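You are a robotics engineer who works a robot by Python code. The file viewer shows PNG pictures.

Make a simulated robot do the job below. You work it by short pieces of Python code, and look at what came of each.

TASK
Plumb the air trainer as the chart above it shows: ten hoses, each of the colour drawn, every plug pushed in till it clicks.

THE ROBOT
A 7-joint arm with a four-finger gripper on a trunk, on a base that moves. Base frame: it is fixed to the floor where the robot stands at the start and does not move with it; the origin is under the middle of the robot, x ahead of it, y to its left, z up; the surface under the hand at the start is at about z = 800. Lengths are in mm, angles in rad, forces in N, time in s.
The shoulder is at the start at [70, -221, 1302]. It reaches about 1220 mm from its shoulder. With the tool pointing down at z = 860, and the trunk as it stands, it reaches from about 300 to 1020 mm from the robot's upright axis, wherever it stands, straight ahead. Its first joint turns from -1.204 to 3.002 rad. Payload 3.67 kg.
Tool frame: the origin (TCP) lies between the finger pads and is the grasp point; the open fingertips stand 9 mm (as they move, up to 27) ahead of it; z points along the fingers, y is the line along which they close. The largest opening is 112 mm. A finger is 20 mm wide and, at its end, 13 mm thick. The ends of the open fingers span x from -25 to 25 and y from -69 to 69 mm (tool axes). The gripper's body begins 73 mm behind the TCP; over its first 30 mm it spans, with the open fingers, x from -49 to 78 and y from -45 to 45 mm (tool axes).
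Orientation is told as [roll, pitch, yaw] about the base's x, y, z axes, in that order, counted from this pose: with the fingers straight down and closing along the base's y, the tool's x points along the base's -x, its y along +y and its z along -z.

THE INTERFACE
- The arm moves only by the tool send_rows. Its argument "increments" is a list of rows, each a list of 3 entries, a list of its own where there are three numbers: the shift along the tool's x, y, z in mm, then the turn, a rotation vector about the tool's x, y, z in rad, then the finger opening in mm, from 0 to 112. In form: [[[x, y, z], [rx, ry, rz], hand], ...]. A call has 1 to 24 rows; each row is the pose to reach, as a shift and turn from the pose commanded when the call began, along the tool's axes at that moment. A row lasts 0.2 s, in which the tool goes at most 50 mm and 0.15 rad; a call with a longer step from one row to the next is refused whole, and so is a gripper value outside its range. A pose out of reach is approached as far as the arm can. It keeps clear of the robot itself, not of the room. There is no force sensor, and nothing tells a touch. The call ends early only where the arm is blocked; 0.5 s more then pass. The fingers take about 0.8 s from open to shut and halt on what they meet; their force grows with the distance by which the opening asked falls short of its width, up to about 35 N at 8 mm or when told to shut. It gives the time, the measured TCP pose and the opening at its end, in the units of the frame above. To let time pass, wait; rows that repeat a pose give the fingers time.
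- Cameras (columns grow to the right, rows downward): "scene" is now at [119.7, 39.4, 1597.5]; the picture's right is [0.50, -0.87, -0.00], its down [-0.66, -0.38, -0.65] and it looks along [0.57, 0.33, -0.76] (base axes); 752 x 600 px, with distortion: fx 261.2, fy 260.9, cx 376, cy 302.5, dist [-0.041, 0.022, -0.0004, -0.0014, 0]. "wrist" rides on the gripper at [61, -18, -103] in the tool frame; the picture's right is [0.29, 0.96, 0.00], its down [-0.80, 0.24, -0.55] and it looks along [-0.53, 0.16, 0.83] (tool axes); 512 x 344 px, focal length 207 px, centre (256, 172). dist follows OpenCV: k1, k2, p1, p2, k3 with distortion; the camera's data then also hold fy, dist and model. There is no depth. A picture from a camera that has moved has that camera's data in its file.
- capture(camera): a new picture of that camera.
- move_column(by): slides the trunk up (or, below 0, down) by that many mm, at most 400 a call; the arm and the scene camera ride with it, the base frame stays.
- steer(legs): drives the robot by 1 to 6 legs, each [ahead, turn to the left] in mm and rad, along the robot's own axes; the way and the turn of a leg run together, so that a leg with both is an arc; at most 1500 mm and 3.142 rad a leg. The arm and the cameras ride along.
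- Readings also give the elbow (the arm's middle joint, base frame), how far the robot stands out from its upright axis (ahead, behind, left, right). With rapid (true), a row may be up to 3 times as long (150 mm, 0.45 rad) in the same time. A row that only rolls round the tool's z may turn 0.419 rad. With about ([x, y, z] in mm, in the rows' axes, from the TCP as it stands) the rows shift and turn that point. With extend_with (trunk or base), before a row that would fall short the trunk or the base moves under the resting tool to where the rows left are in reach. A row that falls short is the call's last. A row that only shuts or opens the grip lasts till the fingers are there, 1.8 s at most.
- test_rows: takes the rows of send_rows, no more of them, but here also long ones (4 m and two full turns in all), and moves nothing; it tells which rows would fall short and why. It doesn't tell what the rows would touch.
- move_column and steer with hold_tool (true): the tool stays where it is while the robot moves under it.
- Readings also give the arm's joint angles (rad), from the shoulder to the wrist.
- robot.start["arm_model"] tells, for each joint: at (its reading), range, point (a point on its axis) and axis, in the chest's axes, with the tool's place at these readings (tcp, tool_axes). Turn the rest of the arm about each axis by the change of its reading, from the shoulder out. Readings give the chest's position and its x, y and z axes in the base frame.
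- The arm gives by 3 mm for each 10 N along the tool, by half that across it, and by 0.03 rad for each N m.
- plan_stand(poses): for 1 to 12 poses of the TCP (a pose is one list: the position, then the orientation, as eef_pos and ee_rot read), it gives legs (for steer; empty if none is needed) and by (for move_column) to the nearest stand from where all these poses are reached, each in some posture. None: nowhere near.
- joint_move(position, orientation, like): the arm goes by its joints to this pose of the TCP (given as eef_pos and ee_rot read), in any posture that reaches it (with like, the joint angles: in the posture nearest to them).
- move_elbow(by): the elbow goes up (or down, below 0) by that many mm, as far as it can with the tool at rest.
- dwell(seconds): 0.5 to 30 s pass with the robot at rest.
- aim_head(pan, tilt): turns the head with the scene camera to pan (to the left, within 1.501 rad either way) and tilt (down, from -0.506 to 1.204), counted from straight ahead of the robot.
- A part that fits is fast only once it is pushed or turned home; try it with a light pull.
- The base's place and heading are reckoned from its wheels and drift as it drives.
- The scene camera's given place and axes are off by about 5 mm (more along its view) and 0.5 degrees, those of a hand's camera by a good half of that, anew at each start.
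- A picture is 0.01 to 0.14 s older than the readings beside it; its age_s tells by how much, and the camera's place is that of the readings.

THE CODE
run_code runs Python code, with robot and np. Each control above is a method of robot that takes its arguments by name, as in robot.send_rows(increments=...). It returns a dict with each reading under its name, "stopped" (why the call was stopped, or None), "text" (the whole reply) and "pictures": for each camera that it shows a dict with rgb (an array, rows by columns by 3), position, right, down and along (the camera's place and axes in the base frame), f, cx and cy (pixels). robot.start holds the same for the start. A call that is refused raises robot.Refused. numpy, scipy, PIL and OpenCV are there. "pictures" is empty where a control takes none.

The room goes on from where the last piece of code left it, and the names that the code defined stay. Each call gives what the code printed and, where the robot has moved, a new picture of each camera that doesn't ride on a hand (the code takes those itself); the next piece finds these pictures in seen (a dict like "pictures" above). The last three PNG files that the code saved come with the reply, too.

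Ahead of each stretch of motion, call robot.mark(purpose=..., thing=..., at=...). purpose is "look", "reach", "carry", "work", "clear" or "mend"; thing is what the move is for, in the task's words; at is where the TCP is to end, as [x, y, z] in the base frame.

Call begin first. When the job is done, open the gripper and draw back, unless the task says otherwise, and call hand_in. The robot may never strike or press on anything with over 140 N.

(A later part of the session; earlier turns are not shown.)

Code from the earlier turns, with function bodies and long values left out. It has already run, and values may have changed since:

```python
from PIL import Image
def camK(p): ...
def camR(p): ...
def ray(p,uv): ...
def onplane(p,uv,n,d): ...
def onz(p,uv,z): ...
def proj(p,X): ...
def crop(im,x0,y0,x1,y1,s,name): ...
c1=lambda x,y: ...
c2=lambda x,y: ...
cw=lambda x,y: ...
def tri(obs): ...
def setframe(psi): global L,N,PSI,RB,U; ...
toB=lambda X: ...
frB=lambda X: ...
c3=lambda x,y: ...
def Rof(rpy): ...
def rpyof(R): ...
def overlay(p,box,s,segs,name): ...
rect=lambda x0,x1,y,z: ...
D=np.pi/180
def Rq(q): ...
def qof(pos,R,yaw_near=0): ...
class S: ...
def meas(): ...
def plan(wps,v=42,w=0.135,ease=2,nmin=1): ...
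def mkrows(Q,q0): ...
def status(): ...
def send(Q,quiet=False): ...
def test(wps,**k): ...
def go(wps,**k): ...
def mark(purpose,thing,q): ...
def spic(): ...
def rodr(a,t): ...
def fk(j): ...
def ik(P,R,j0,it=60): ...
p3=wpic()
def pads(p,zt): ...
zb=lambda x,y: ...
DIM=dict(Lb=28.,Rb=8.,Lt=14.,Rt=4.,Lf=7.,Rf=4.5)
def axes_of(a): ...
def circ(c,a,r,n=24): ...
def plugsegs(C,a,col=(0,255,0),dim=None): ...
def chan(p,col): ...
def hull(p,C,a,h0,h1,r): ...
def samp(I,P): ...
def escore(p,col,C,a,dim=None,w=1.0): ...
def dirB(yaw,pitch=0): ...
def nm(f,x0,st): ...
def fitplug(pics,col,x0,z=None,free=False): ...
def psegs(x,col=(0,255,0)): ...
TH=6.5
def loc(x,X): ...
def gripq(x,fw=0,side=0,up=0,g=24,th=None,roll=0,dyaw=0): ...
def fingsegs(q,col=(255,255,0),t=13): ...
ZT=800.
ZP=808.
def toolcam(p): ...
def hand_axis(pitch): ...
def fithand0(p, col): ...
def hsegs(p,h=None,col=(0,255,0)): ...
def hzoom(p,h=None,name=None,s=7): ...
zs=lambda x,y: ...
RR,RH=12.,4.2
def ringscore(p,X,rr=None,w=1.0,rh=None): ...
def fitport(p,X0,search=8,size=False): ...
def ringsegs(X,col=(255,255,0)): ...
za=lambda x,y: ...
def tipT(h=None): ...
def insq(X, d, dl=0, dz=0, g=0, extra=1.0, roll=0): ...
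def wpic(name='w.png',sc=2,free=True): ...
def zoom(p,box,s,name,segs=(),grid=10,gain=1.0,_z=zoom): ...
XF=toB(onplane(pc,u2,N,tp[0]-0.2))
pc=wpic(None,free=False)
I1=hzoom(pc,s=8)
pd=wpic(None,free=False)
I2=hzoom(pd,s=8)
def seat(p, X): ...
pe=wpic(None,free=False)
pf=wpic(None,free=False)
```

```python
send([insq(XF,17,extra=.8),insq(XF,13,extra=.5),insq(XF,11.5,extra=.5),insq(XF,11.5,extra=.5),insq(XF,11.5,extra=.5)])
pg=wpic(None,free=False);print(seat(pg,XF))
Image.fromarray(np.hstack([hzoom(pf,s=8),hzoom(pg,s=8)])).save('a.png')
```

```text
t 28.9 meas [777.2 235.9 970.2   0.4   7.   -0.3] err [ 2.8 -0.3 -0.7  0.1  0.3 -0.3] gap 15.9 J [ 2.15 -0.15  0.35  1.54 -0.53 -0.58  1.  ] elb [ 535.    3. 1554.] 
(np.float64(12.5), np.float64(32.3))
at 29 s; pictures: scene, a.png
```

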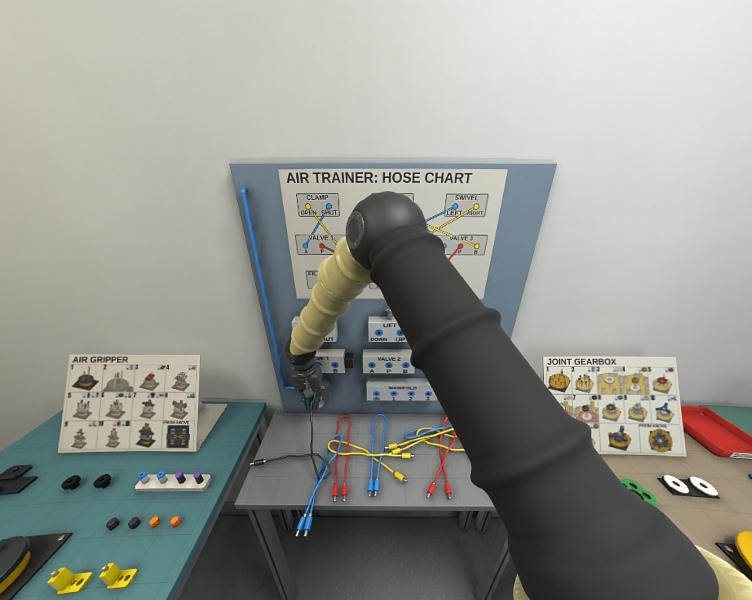

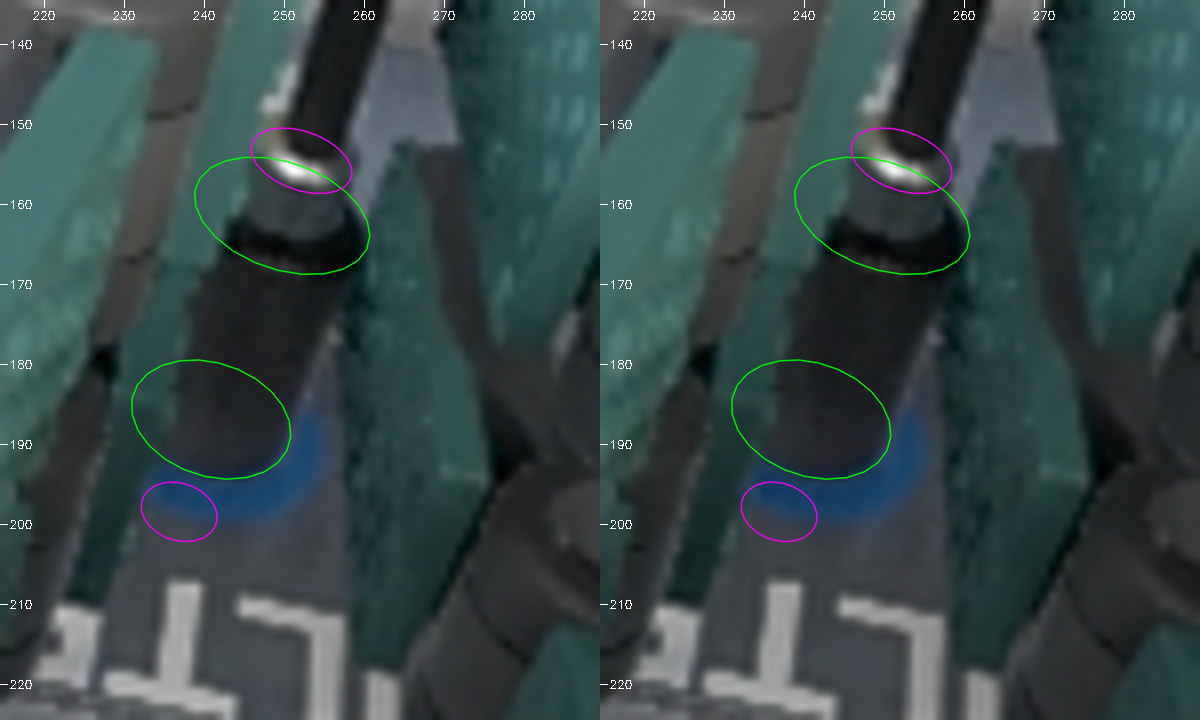

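```python
print('F',toB(pg['tcp']+pg['R']@tipT()))
ps=spic()
P8,P9,P10=S.pics[8],S.pics[9],S.pics[10]
X,e=tri([(P8,cw(342,164)),(P9,cw(434,190)),(P10,cw(400,125))]);print(toB(X),e)
X,e=tri([(P9,cw(434,190)),(ps,(339,434.5))]);print(toB(X),e)
X,e=tri([(P8,cw(368,143)),(P9,cw(452,166)),(P10,cw(423,93))]);print('yellow',toB(X),e)
zoom(ps,(225,400,385,550),7,'a.png',gain=1.3);
Image.fromarray(pg['rgb']).resize((1024,688),Image.BICUBIC).save('w.png')
```

```text
F [831.522 235.873 950.139]
[756.273 165.533 815.126] [array([ 0. , -0.8]), array([0.7, 0.6]), array([-0.8,  0.4])]
[767.952 156.338 799.179] [array([-5.2,  2.6]), array([-1.9,  1.6])]
yellow [742.61  172.868 795.739] [array([-1. , -0.9]), array([ 1.1, -0.4]), array([-0.1,  1.5])]
at 29 s; pictures: a.png, w.png
```

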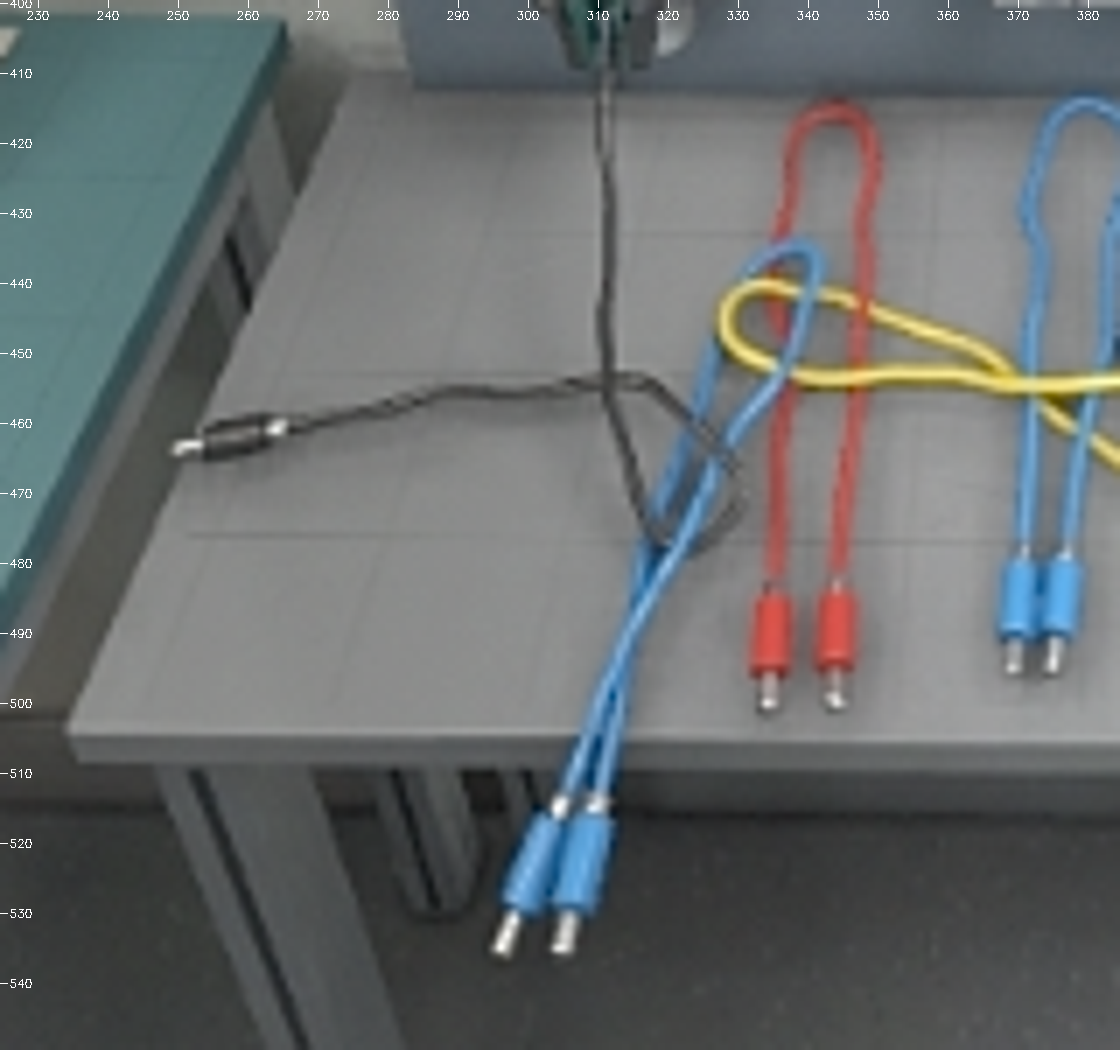

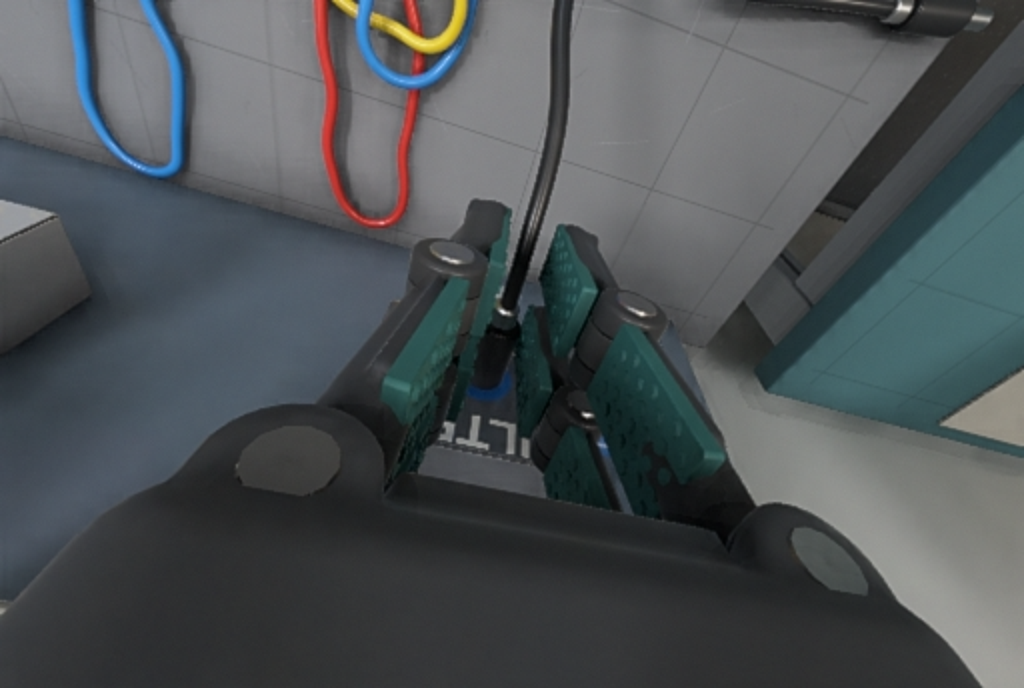

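```python
PORT={'F':np.array([819.2,235.9,950.2])}
q=insq(XF,14.3,extra=.7,g=34)
mark('clear','black hose plug at FILTER OUT',q+[-40,0,45,0,0,0,0])
send([insq(XF,14.3,extra=.7,g=8),q],quiet=True)
pr=wpic(None)
Q=plan([q+[-10,0,20,0,0,0,0],(720,232,1025,20,TH,0,34),(640,215,1020,110,TH,0,34)])
send(Q)
pa=wpic('a.png')
mark('reach','blue hose plug',(525,205,830))
go([(560,200,930,165,TH,0,34)])
pb=wpic('b.png')
hzoom(pr,name='c.png');
```

```text
t 33.5 meas [ 640.   215.9 1019.7  109.9    6.5    0.3] err [-0.   0.9 -0.3 -0.1 -0.   0.3] gap 33.4 J [ 2.13  0.22  0.75  1.86 -1.03 -0.74 -0.49] elb [ 583. -173. 1552.] 
t 35.7 meas [559.7 200.1 929.6 164.9   6.2   0. ] err [-0.3  0.1 -0.4 -0.1 -0.3  0. ] gap 33.4 J [ 1.96  0.23  0.8   1.95 -1.26 -0.78 -1.22] elb [ 612. -163. 1473.]
at 36 s; pictures: scene, a.png, b.png, c.png
```

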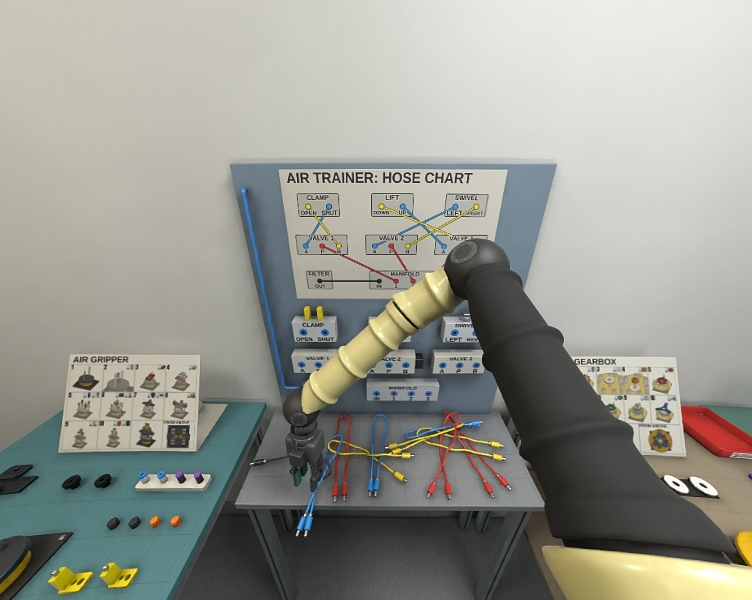

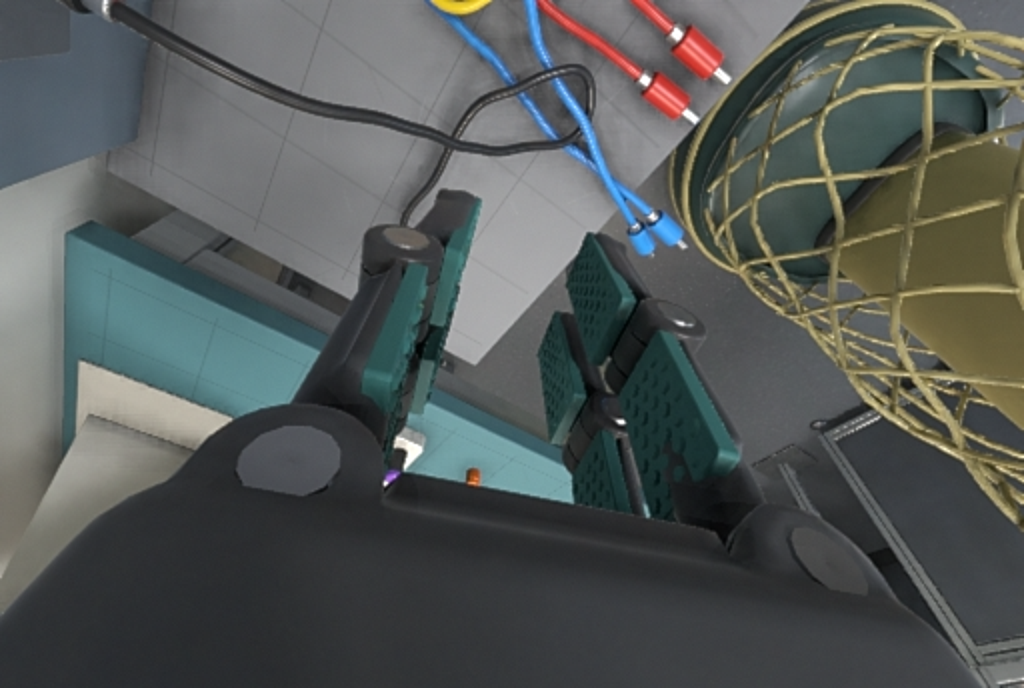

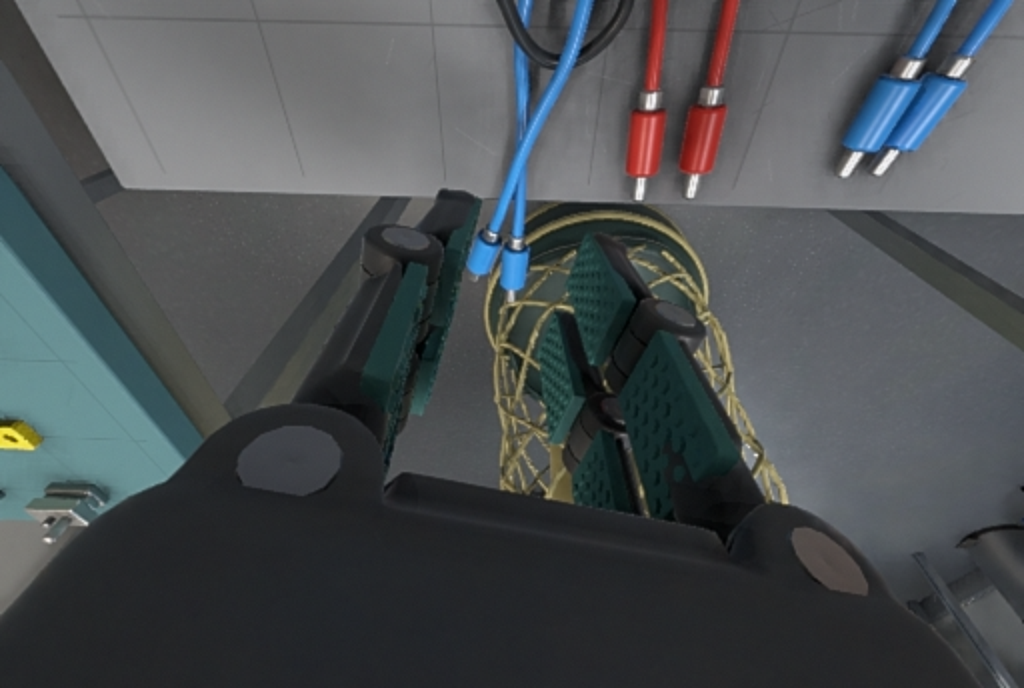

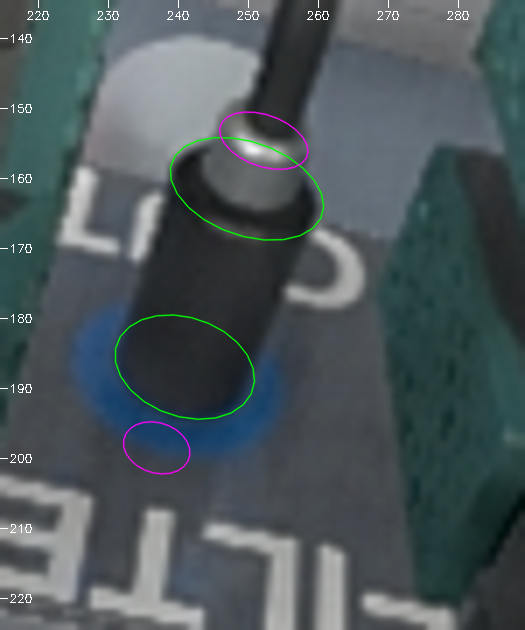

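```python
I1=zoom(pa,(290,80,360,140),10,None,gain=1.3);I2=zoom(pb,(215,100,285,160),10,None,gain=1.3)
Image.fromarray(np.hstack([I1,I2])).save('a.png')
E={}
for k,(ra,ta,rb,tb) in {'u':((633,227),(652,255),(490,235),(475,279)),'d':((653,215),(685,247),(517,242),(510,302))}.items():
    r_,e1=tri([(pa,cw(*ra)),(pb,cw(*rb))]);t_,e2=tri([(pa,cw(*ta)),(pb,cw(*tb))]);r_=toB(r_);t_=toB(t_);d=t_-r_
    print(k,r_.round(),t_.round(),np.linalg.norm(d).round(1),np.arctan2(d[1],d[0])/D,np.arcsin(d[2]/np.linalg.norm(d))/D,e1,e2)
    x0=np.r_[r_+d*19/46,np.arctan2(d[1],d[0])/D,np.arcsin(d[2]/np.linalg.norm(d))/D]
    x,v=nm(lambda x:-sum(escore(p,'b',frB(x[:3]),dirB(x[3],x[4])) for p in (pa,pb)),x0,[1,1,1.5,3,3]);print(x,v);E[k]=x
I1=zoom(pa,(290,80,360,140),10,None,psegs(E['u'])+psegs(E['d']),gain=1.3);I2=zoom(pb,(215,100,285,160),10,None,psegs(E['u'])+psegs(E['d']),gain=1.3)
Image.fromarray(np.hstack([I1,I2])).save('b.png')
```

```text
u [520. 218. 782.] [474. 231. 758.] 53.8 164.1762818681705 -26.27944644783774 [array([0.2, 0.1]), array([-0. , -0.3])] [array([0.1, 0.2]), array([ 0.1, -0.3])]
[496.468 225.106 769.758 163.511 -44.947] -157.55366313131117
d [516. 201. 783.] [470. 204. 780.] 46.4 175.9997481698228 -2.9316810874278922 [array([-0.1, -0.1]), array([0. , 0.1])] [array([0.2, 0.4]), array([ 0.2, -0.5])]
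[494.148 202.541 780.584 173.597 -31.657] -168.2022841466273
at 36 s; pictures: a.png, b.png
```

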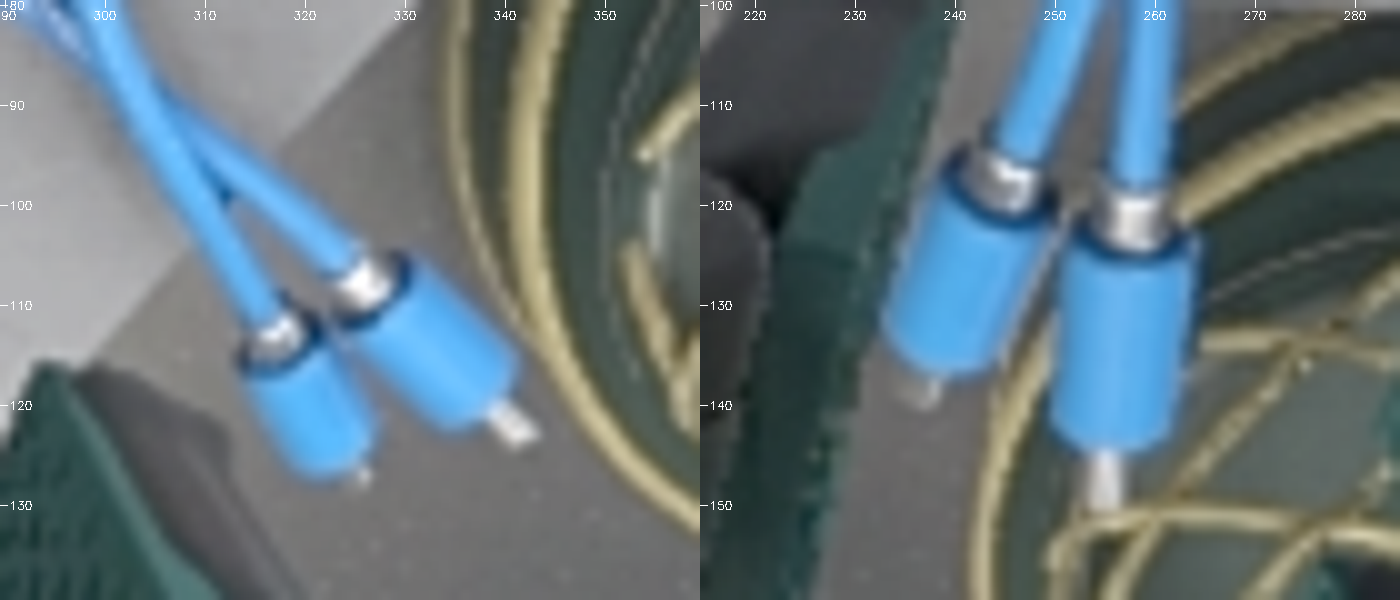

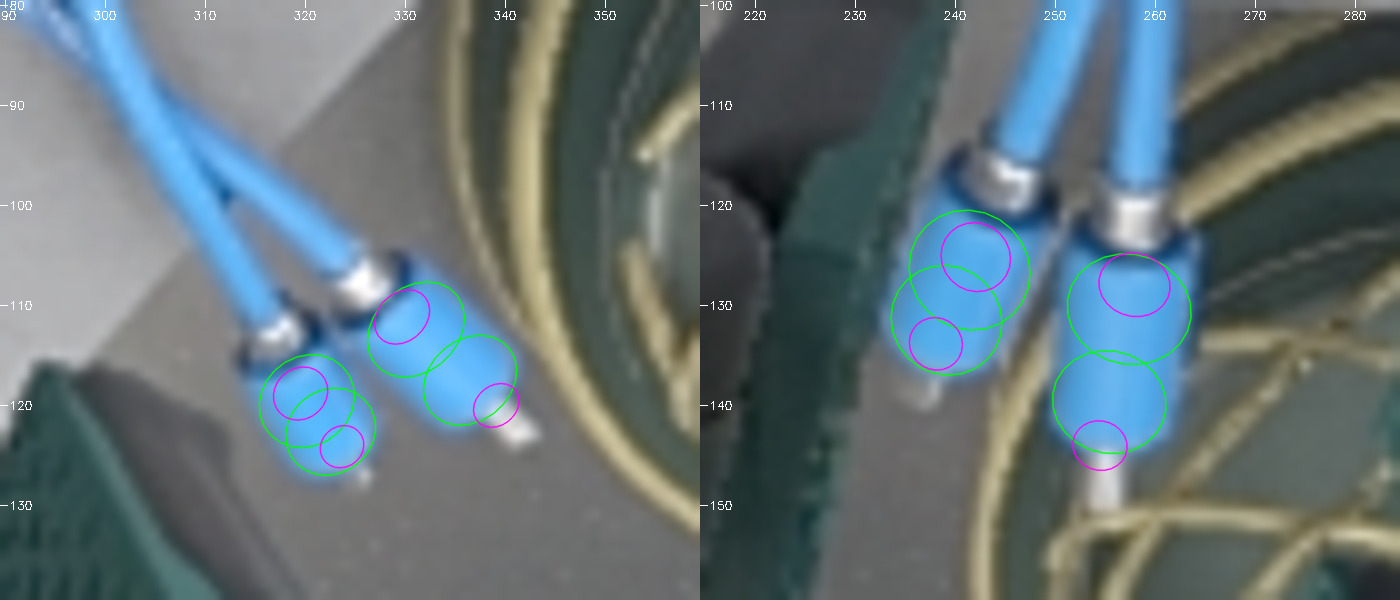

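```python
def curve3d(p1,c1_,p2,c2_,n=14,zr=(760,1200)):
    from scipy.interpolate import splprep,splev
    def dense(c,m):
        c=np.array(c,float);t,_=splprep(c.T,s=0,k=min(2,len(c)-1));return np.array(splev(np.linspace(0,1,m),t)).T
    A=dense(c1_,n);B=dense(c2_,400);out=[]
    for a in A:
        zz=np.arange(zr[0],min(zr[1],p1['position'][2]-30),.5);X=np.array([onz(p1,a,z) for z in zz[[0,-1]]]);X=X[0]+(X[1]-X[0])*np.linspace(0,1,len(zz))[:,None]
        d=np.linalg.norm(proj(p2,X)[:,None]-B[None],axis=2).min(1);i=d.argmin();out.append(np.r_[toB(X[i]),d[i]])
    return np.array(out)
W=lambda l:[cw(*a) for a in l]
up=curve3d(pb,W([(493,228),(505,200),(522,155),(543,112),(563,75),(575,42),(585,2)]),pa,W([(632,224),(612,190),(598,158),(585,125),(567,97),(548,65),(535,35),(532,0)]))
print(up.round(1))
lo=curve3d(pb,W([(518,235),(520,190),(521,130),(522,70),(524,2)]),pa,W([(650,212),(620,187),(580,157),(550,132),(520,95),(490,58),(455,20)]),n=8)
print(lo.round(1))
bk=curve3d(pb,W([(505,2),(520,38),(545,60),(575,60),(605,40),(626,2)]),pa,W([(430,137),(470,148),(520,148),(560,144),(583,128),(592,100),(585,72),(560,70),(520,85)]),n=8)
print(bk.round(1))
zoom(pb,(220,0,330,150),7,'a.png',gain=1.3);
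```

```text
[[525.9 215.8 785.    0. ]
 [542.8 210.5 799.5   0.1]
 [555.2 206.5 806.5   0.1]
 [564.3 203.4 806.    0. ]
 [572.4 200.3 804.    0.1]
 [580.9 196.9 805.5   0.1]
 [588.6 193.3 806.    0.1]
 [596.3 189.7 809.5   0. ]
 [603.3 186.2 812.    0.1]
 [610.  183.3 815.    0. ]
 [616.2 181.1 815.    0. ]
 [622.3 179.5 815.5   0. ]
 [628.2 178.3 815.    0. ]
 [633.8 177.1 811.5   0. ]]
[[521.5 200.3 784.    0. ]
 [543.6 200.1 787.    0.1]
 [563.1 200.3 790.    0. ]
 [580.7 200.7 794.    0.1]
 [596.3 201.  798.5   0.1]
 [609.9 201.2 801.    0.1]
 [622.  201.4 801.    0.1]
 [633.1 201.5 792.5   0.1]]
[[633.1 207.7 835.    0.2]
 [625.7 204.9 824.5   0.1]
 [618.8 198.7 818.5   0.1]
 [614.4 189.4 817.    0.1]
 [616.2 179.5 826.    0.1]
 [622.4 174.7 850.    0. ]
 [626.2 161.7 799.5   0. ]
 [634.3 160.9 811.5   0.1]]
at 36 s; pictures: a.png
```

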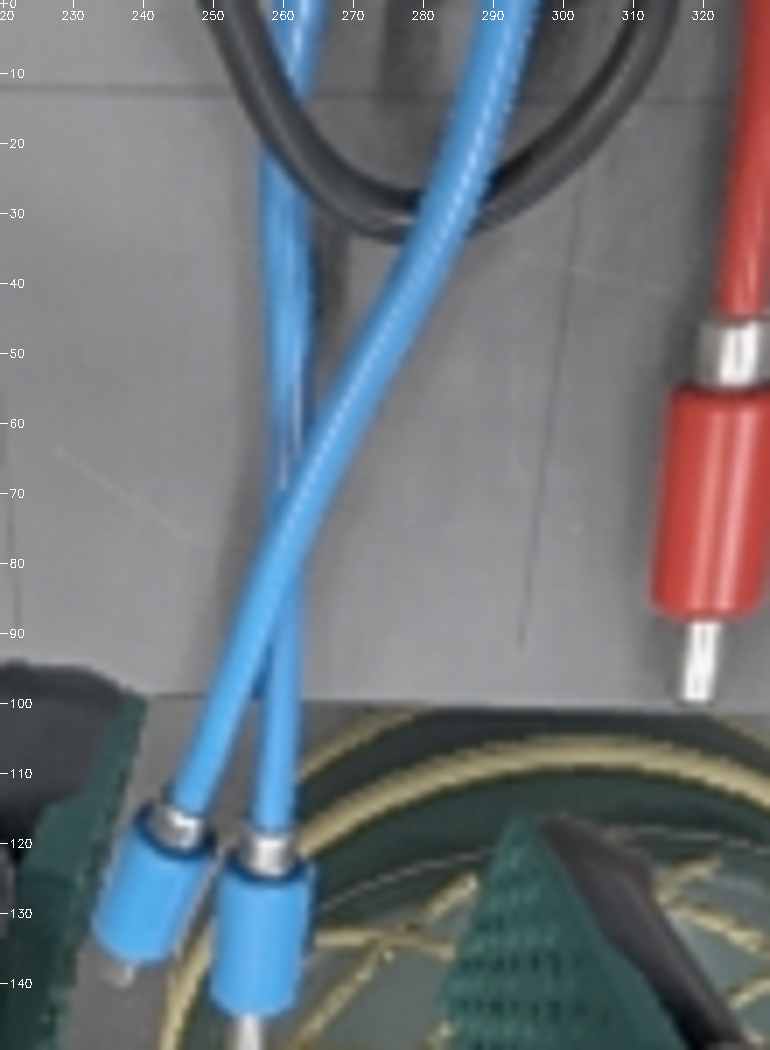

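```python
def sidepts(p,C,a,h0,h1,r):
    cam=np.array(p['position'],float);a,b,d=axes_of(a);v=cam-C;vp=v-a*(v@a);dist=np.linalg.norm(vp);e1=vp/dist;e2=np.cross(a,e1)
    al=np.arccos(r/dist);t=np.linspace(-al,al,20)[:,None];arc=r*(np.cos(t)*e1+np.sin(t)*e2);s_=np.linspace(0,1,14)[1:-1,None]
    X=np.vstack([C+a*h0+arc,C+a*(h0+(h1-h0)*s_)+arc[-1],C+a*h1+arc[::-1],C+a*(h1+(h0-h1)*s_)+arc[0]])
    H=proj(p,X);H=np.vstack([H,H[:1]]);dd=np.r_[0,np.cumsum(np.linalg.norm(np.diff(H,axis=0),axis=1))];t=np.linspace(0,dd[-1],120,endpoint=False)
    P=np.c_[np.interp(t,dd,H[:,0]),np.interp(t,dd,H[:,1])];T=np.roll(P,-1,0)-np.roll(P,1,0);Nn=np.c_[T[:,1],-T[:,0]];Nn/=np.linalg.norm(Nn,axis=1)[:,None]
    if ((P-P.mean(0))*Nn).sum()<0:Nn=-Nn
    return P,Nn
def escore(p,col,C,a,dim=None,w=1.0):
    d=dim or DIM;P,Nn=sidepts(p,C,a,-d['Lb']/2,d['Lb']/2,d['Rb']);I=chan(p,col)
    return np.mean(samp(I,P-w*Nn)-samp(I,P+w*Nn))
for p,col,x0 in [(p3,'b',(592,275.5,177)),(p3,'b',(591,242,179)),(pb,'r',(583,143,184)),(pb,'r',(583,117,182))]:
    x=fitplug([p],col,x0)
    y,v=nm(lambda y:-escore(p,col,frB([y[0],y[1],808]),dirB(y[2]),dict(DIM,Lb=y[3],Rb=y[4])),np.r_[x[[0,1,3]],26,8],[.5,.5,2,1,.4]);print(y,v)
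r1a=fitplug([pb],'r',(583,143,184));r1b=fitplug([pb],'r',(583,117,182))
ps=spic();print({k:v for k,v in ps.items() if k!='rgb'})
for x in (r1a,r1b): print(fitplug([ps],'r',x[[0,1,3]])-x)
zoom(ps,(280,470,400,550),9,'a.png',psegs(r1a)+psegs(r1b),gain=1.3);
```

```text
plug [594.5 276.1 808.  177.    0. ] score 64.5
[594.224 275.961 177.05   27.815   7.56 ] -69.79670875607765
plug [593.2 243.  808.  178.2   0. ] score 65.4
[593.005 242.764 178.219  27.67    7.775] -70.75580210195686
plug [583.3 140.9 808.  185.6   0. ] score 56.0
[583.06  140.845 186.083  27.74    7.594] -60.77561937166423
plug [585.8 114.7 808.  184.9   0. ] score 49.1
[585.681 114.638 185.086  27.764   7.828] -54.455009015667855
plug [583.3 140.9 808.  185.6   0. ] score 56.0
plug [585.8 114.7 808.  184.9   0. ] score 49.1
{'position': array([ 134.4,   52.7, 1633.8]), 'right': array([ 0.284, -0.959,  0.   ]), 'down': array([-0.417, -0.124, -0.9  ]), 'along': array([ 0.863,  0.256, -0.435]), 'f': 261.2, 'cx': 376.0, 'cy': 302.5, 'fy': 260.9, 'dist': array([-0.041,  0.022, -0.   , -0.001,  0.   ]), 'model': 'radial', 'age_s': 0.03}
plug [579.6 136.8 808.  180.5   0. ] score 56.5
[-3.689 -4.098  0.    -5.14   0.   ]
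plug [582.3 109.2 808.  186.1   0. ] score 48.8
[-3.45  -5.487  0.     1.252  0.   ]
at 36 s; pictures: a.png
```

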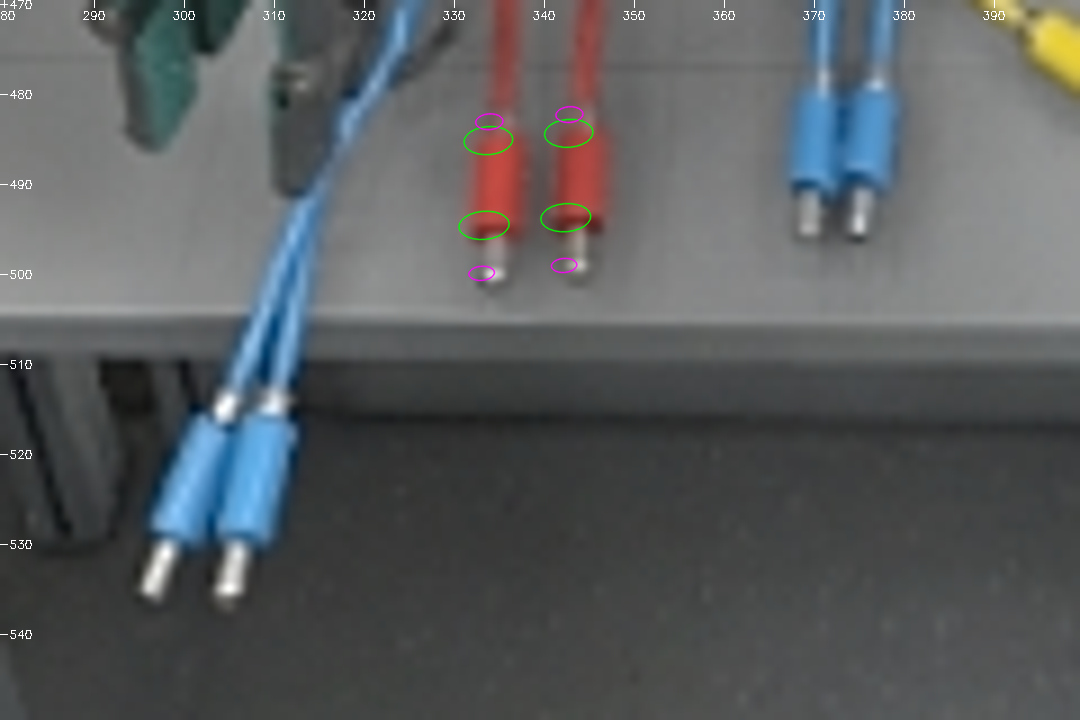

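```python
DIM.update(Lb=28.,Lf=6.,Lt=14.)
SOFF=frB([3.5,4.8,0])
def spic():
    p=robot.capture(camera='scene')['pictures']['scene'];p['position']=p['position']+SOFF;return p
ps=spic()
def fit3(pics,col,x0,ws=(2,1)):
    x=np.array(x0,float)
    for w in ws: x,v=nm(lambda x:-sum(escore(p,col,frB(x[:3]),dirB(x[3],x[4]),w=w) for p in pics),x,[1.5,1,2,3,4])
    print('plug3',x.round(1),round(-v/len(pics),1));return x
for k,(rb,tb,rs,ts) in {'u':((245,117),(237.5,138.5),(304.7,514.2),(296.6,535.5)),'d':((258.5,120),(255,149.5),(309.8,513.8),(305,535.7))}.items():
    r_=toB(tri([(pb,rb),(ps,rs)])[0]);t_=toB(tri([(pb,tb),(ps,ts)])[0]);d=t_-r_
    x0=np.r_[r_+d*18/46,np.arctan2(d[1],d[0])/D,np.arcsin(d[2]/np.linalg.norm(d))/D];print(r_,t_,np.linalg.norm(d),x0)
    E[k]=fit3([pa,pb,ps],'b',x0,ws=(1,))
sg=psegs(E['u'])+psegs(E['d'])
Image.fromarray(np.hstack([zoom(pa,(300,85,350,135),9,None,sg),zoom(pb,(222,105,272,155),9,None,sg),zoom(ps,(280,495,330,545),9,None,sg)])).save('b.png')
up=curve3d(pb,W([(493,228),(505,200),(522,155),(543,112),(563,75),(575,42),(585,2)]),ps,[(305,513),(307.5,505),(311.5,495),(316,486.5),(320,480),(324,472),(328,462)],n=10)
print(up.round(1))
```

```text
[528.119 216.579 799.116] [488.012 229.128 781.153] 45.70244760043919 [512.425 221.489 792.087 162.626 -23.144]
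plug3 [512.1 220.9 787.8 162.1 -17.2] 50.6
[527.136 201.177 803.842] [481.623 204.015 796.426] 46.20046716917183 [509.327 202.288 800.94  176.433  -9.237]
plug3 [508.  201.4 796.2 176.9  -6. ] 62.4
[[535.8 214.2 807.    0. ]
 [554.3 207.9 818.    0. ]
 [568.2 203.4 821.5   0.1]
 [579.9 199.1 822.    0.1]
 [590.6 194.4 823.    0. ]
 [600.2 189.6 824.    0. ]
 [609.3 185.1 826.5   0. ]
 [617.8 182.  827.    0. ]
 [626.  179.9 827.    0.1]
 [633.8 178.5 825.    0. ]]
at 36 s; pictures: b.png
```

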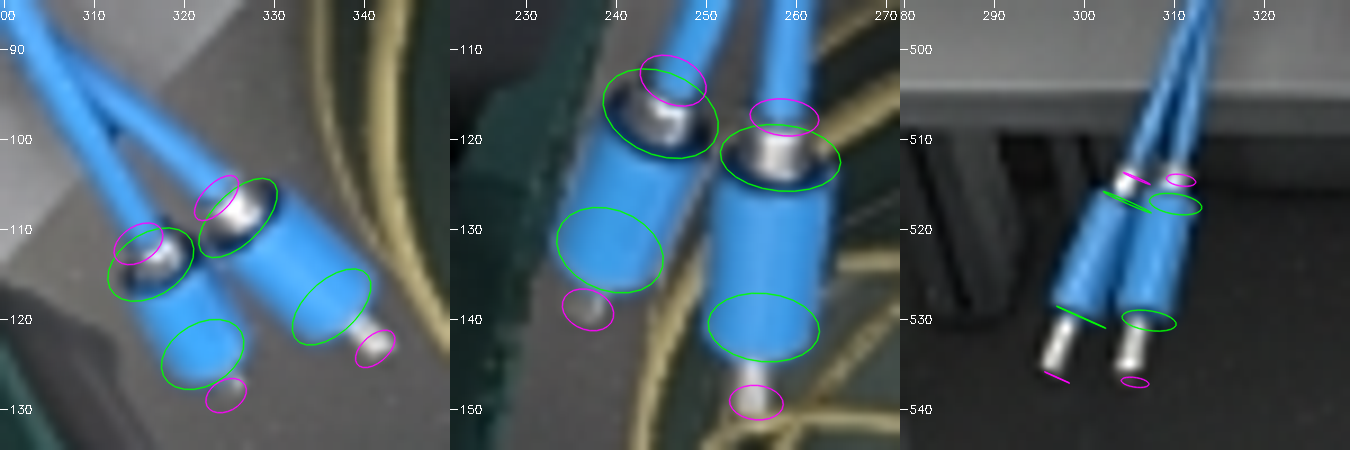

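```python
q=np.array([562,205.5,834.5,161,0,0,22])
mark('mend','blue hose, its plugs pushed over the table edge',q)
go([q+[0,0,30,0,0,0,0],q],v=30)
send([np.r_[q[:6],0]])
pa=wpic('a.png')
if 3<S.r['finger_gap']<9:
    q2=np.array([592,272,831,110,0,0,0.])
    mark('mend','blue hose plug, laid back on the table',q2)
    go([(566,212,862,155,0,0,0),(588,262,866,116,0,0,0),q2+[0,0,8,0,0,0,0],q2],v=25)
    pb=wpic('b.png')
```

```text
t 37.3 meas [561.4 204.3 835.2 160.9   0.1   0.2] err [-0.6 -1.2  0.7 -0.1  0.1  0.2] gap 21.4 J [ 1.88  0.08  0.67  1.9  -1.48 -0.66 -0.93] elb [ 618.  -91. 1431.] 
t 37.8 meas [561.5 204.2 834.7 160.9   0.1   0.2] err [-0.5 -1.3  0.2 -0.1  0.1  0.2] gap 5.3 J [ 1.88  0.08  0.67  1.9  -1.48 -0.66 -0.93] elb [ 618.  -91. 1431.] 
t 41.4 meas [590.2 273.1 832.  110.   -0.1  -0.1] err [-1.8  1.1  1.  -0.  -0.1 -0.1] gap 5.3 J [ 1.86 -0.02  0.68  1.72 -1.3  -0.67 -0.19] elb [ 605.  -32. 1423.]
at 42 s; pictures: scene, a.png, b.png
```

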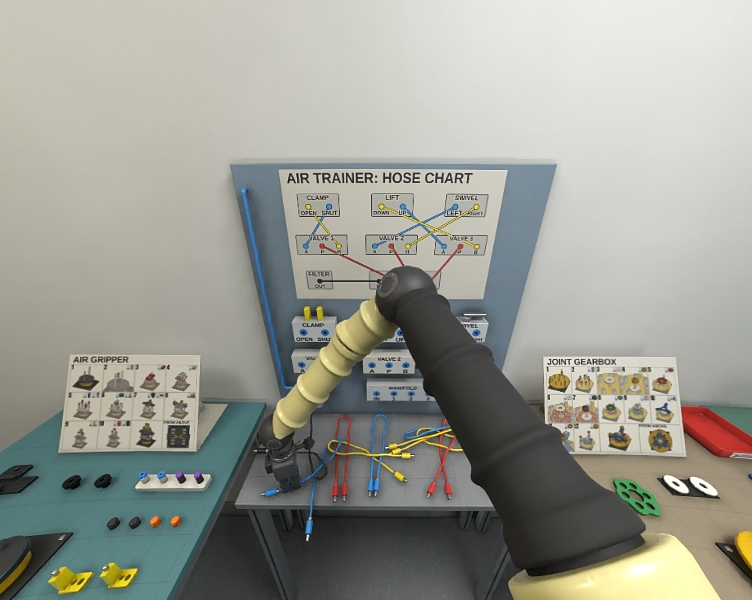

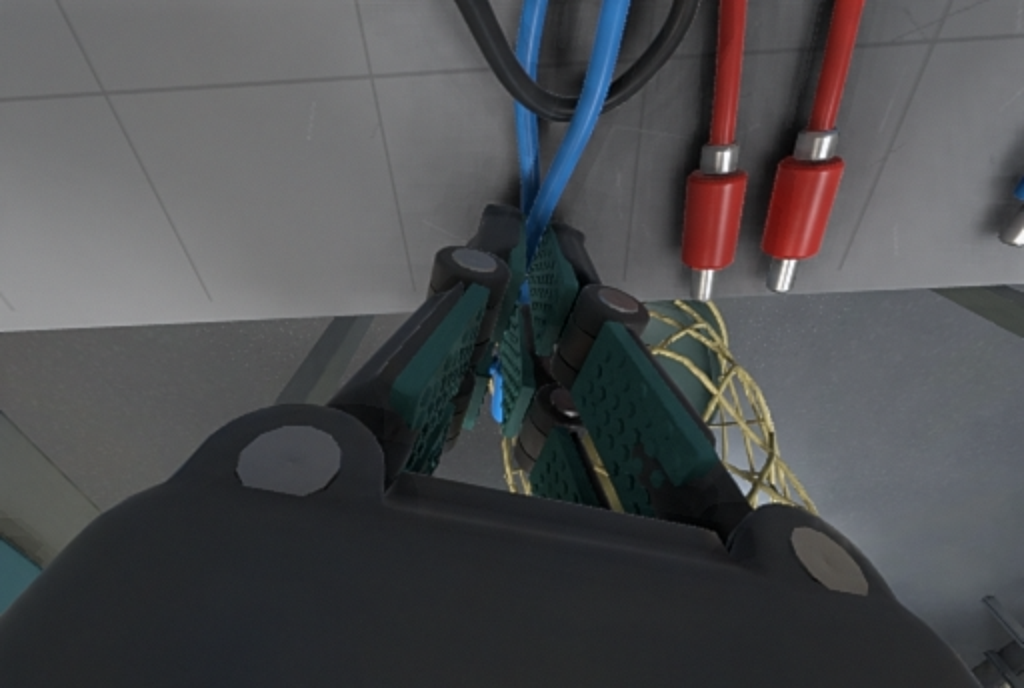

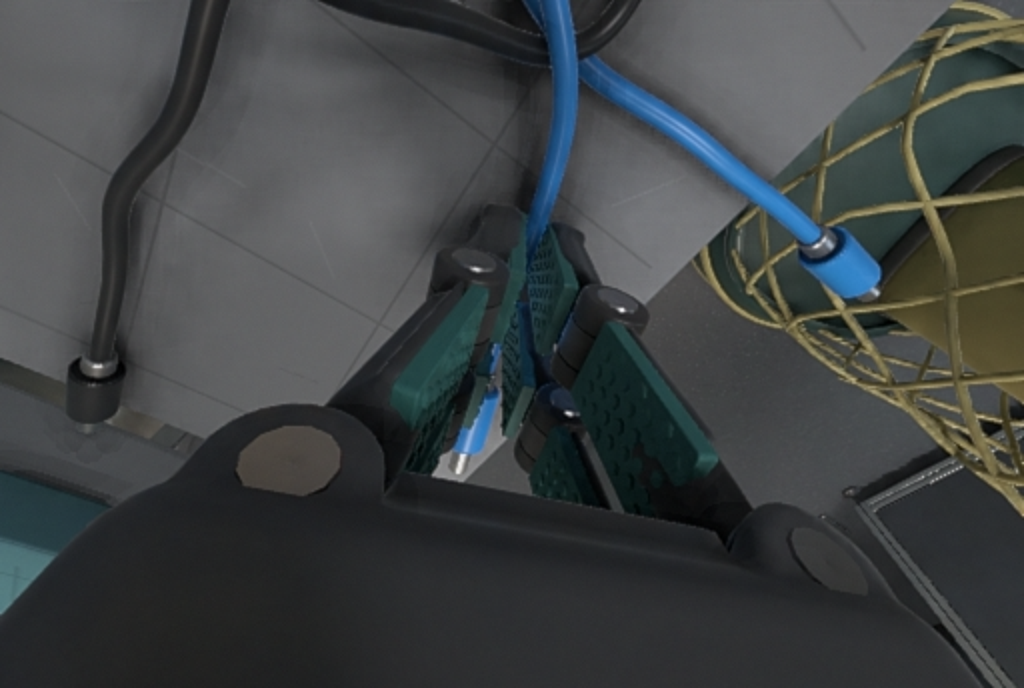

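```python
q=S.q.copy()
send([np.r_[q,28]])
pa=wpic('w.png');ps=spic()
g=toB(onz(pa,(238,213),808));print(g)
x=fitplug([pa],'b',(g[0],g[1],110));x3=fit3([pa,ps],'b',x)
Image.fromarray(np.hstack([zoom(pa,(200,150,290,250),7,None,psegs(x),gain=1.3),zoom(ps,(230,430,330,530),7,None,psegs(x),gain=1.3)])).save('a.png')
```

```text
t 42.2 meas [590.3 273.1 831.5 110.2  -0.1  -0.2] err [-1.7  1.1  0.5  0.2 -0.1 -0.2] gap 28.5 J [ 1.86 -0.02  0.68  1.72 -1.3  -0.67 -0.19] elb [ 607.  -36. 1422.] 
[566.538 331.361 808.   ]
plug [570.7 344.3 808.   75.6   0. ] score 0.2
plug3 [582.4 335.6 769.9 119.7   3.4] 37.3
at 42 s; pictures: scene, w.png, a.png
```

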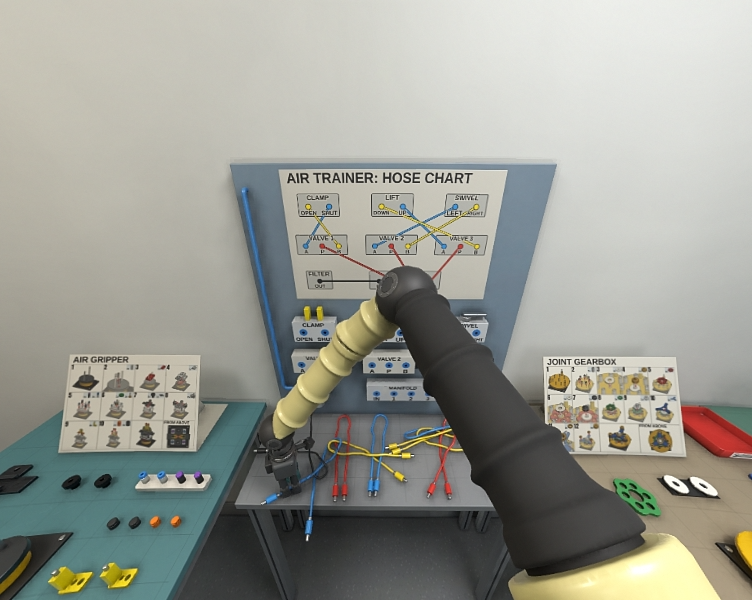

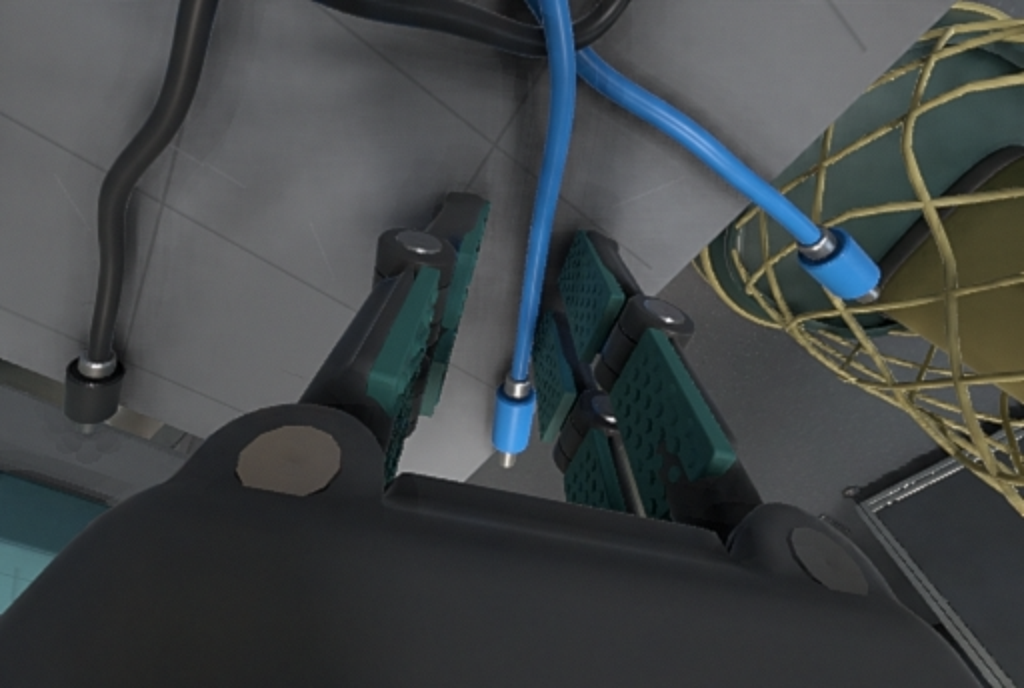

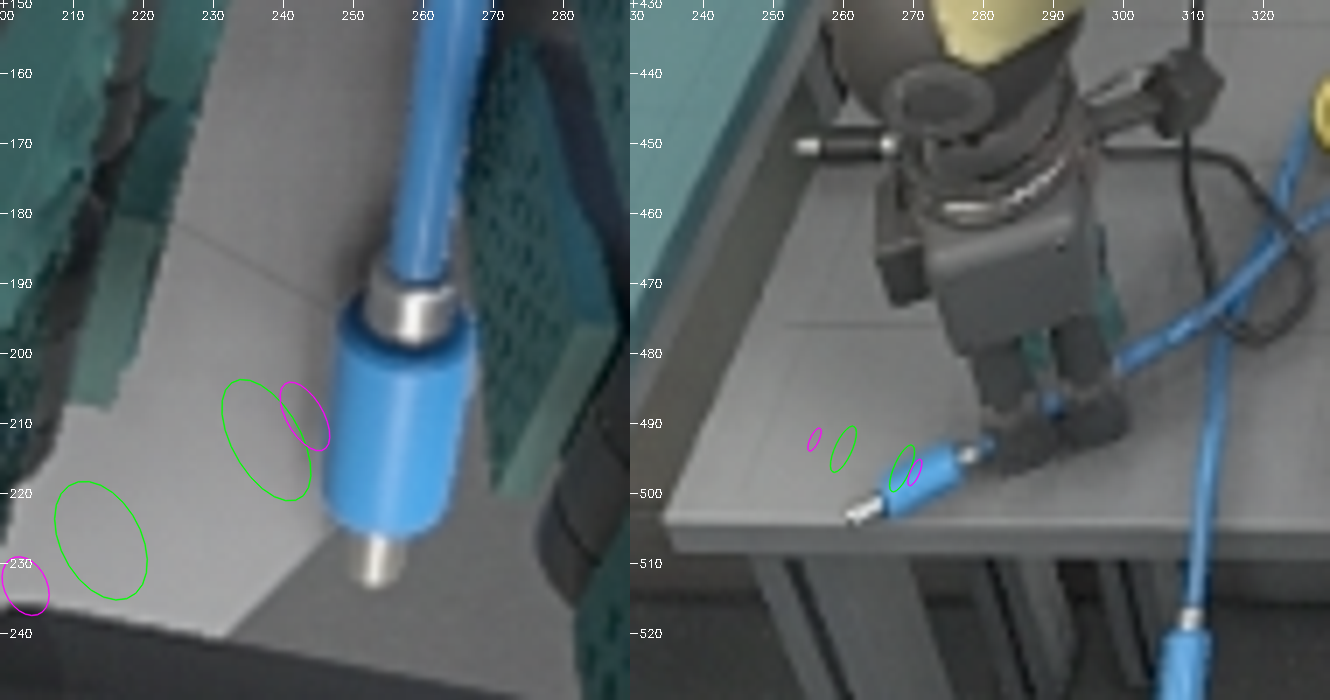

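```python
def plug_px(p,col,rear,front,z=None,others=()):
    z=ZP if z is None else z
    r_=toB(onz(p,rear,z));t_=toB(onz(p,front,z));d=t_-r_;c=(r_+t_)/2
    return fitplug([p]+list(others),col,(c[0],c[1],np.arctan2(d[1],d[0])/D),z)
x=plug_px(pa,'b',(258,195),(254,221));x3=fit3([pa,ps],'b',x,ws=(1,))
print('in tool',pa['R'].T@(frB(x[:3])-pa['tcp']))
for uv in [(259.5,185),(262,160),(268,130),(273,100)]: print(uv,(pa['R'].T@(onz(pa,uv,806)-pa['tcp'])).round(1),loc(x,onz(pa,uv,806)).round(1))
TH=7.
def gripq(x,fw=0,side=0,up=0,g=24,th=None,roll=0,dyaw=0):
    th=TH if th is None else th
    c,s_=np.cos(x[3]*D),np.sin(x[3]*D);f=fw-(25*np.cos(th*D)+24.3*np.sin(th*D))
    return np.array([x[0]+f*c-side*s_,x[1]+f*s_+side*c,ZT+26.5*np.cos(th*D)+25*np.sin(th*D)+up,x[3]+dyaw,th,roll,g])
print(gripq(x))
zoom(pa,(200,90,320,250),6,'a.png',psegs(x)+fingsegs(gripq(x,g=26))+fingsegs(np.r_[pa['q'],28],(255,0,0)),gain=1.3);
```

```text
plug [558.2 316.8 808.  121.5   0. ] score 57.6
plug3 [559.8 315.5 810.8 121.4  -2. ] 46.9
in tool [-53.06   16.254  23.17 ]
(259.5, 185) [-31.9  12.5  25.2] [-21.5   0.5  -2. ]
(262, 160) [-10.    7.6  25.2] [-43.9   0.   -2. ]
(268, 130) [12.8  4.5 25.2] [-66.9   1.5  -2. ]
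(273, 100) [31.9  1.3 25.3] [-86.2   2.1  -2. ]
[572.728 293.063 829.349 121.462   7.      0.     24.   ]
at 42 s; pictures: a.png
```

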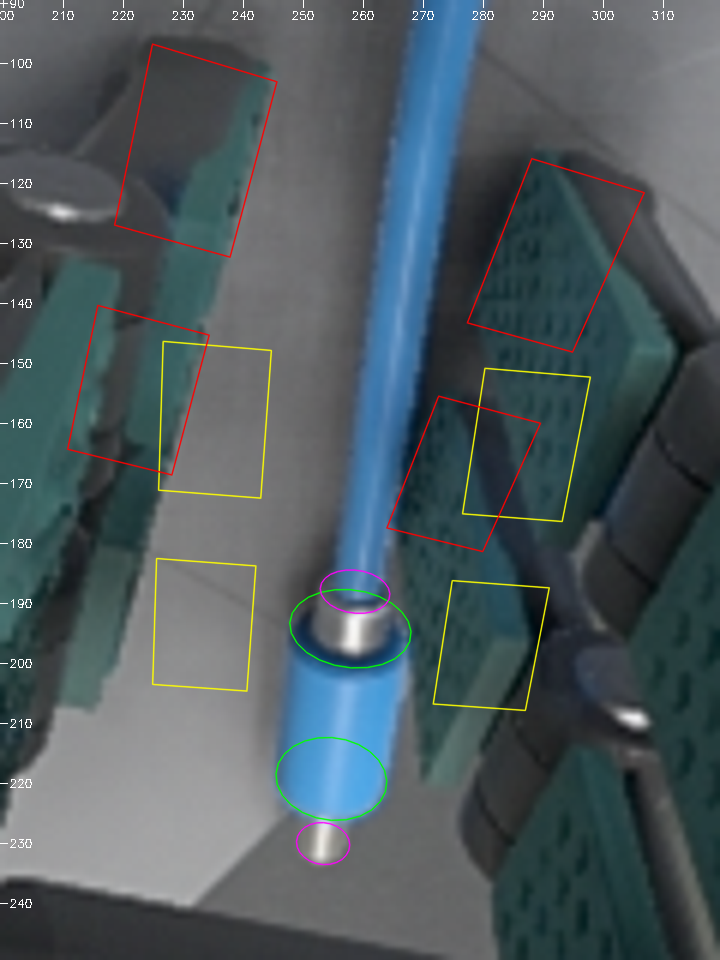

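```python
def padq(x,fw,lat,dyaw,g,th,up):
    # front edge of the +y pad at (fw,lat) in the plug's axes
    yw=x[3]+dyaw;c,s_=np.cos(x[3]*D),np.sin(x[3]*D);c2_,s2=np.cos(yw*D),np.sin(yw*D)
    F=np.array([x[0]+fw*c-lat*s_+g/2*s2,x[1]+fw*s_+lat*c-g/2*c2_,808,yw,0]);return gripq(F,g=g,th=th,up=up)
Q=[padq(x,-27.5,3,-6,28,2,2.5),padq(x,-27,3,0,28,4,1.5),padq(x,-25,7,5,28,6,1),padq(x,-23,11.3,10,28,7,1),padq(x,-13,11.3,10,28,7,1),padq(x,-4,11.3,10,28,7,.7),padq(x,-.5,11.3,10,28,7,0),padq(x,-.5,11.3,10,28,7,0)]
mark('reach','blue hose plug',Q[-1])
send(Q)
pa=wpic('w.png')
x2=fitplug([pa],'b',x[[0,1,3]]);print('in tool',pa['R'].T@(frB(x2[:3])-pa['tcp']))
zoom(pa,(200,90,320,250),6,'a.png',psegs(x2),gain=1.3);
```

```text
t 43.9 meas [579.4 298.7 829.3 131.4   6.8   0. ] err [ 1.6 -0.1 -0.  -0.1 -0.2  0. ] gap 28.5 J [ 1.79  0.04  0.77  1.7  -1.28 -0.67 -0.62] elb [ 621.  -64. 1391.] 
plug [558.7 318.5 808.  121.3   0. ] score 48.4
in tool [-25.144   2.049  24.801]
at 44 s; pictures: scene, w.png, a.png
```

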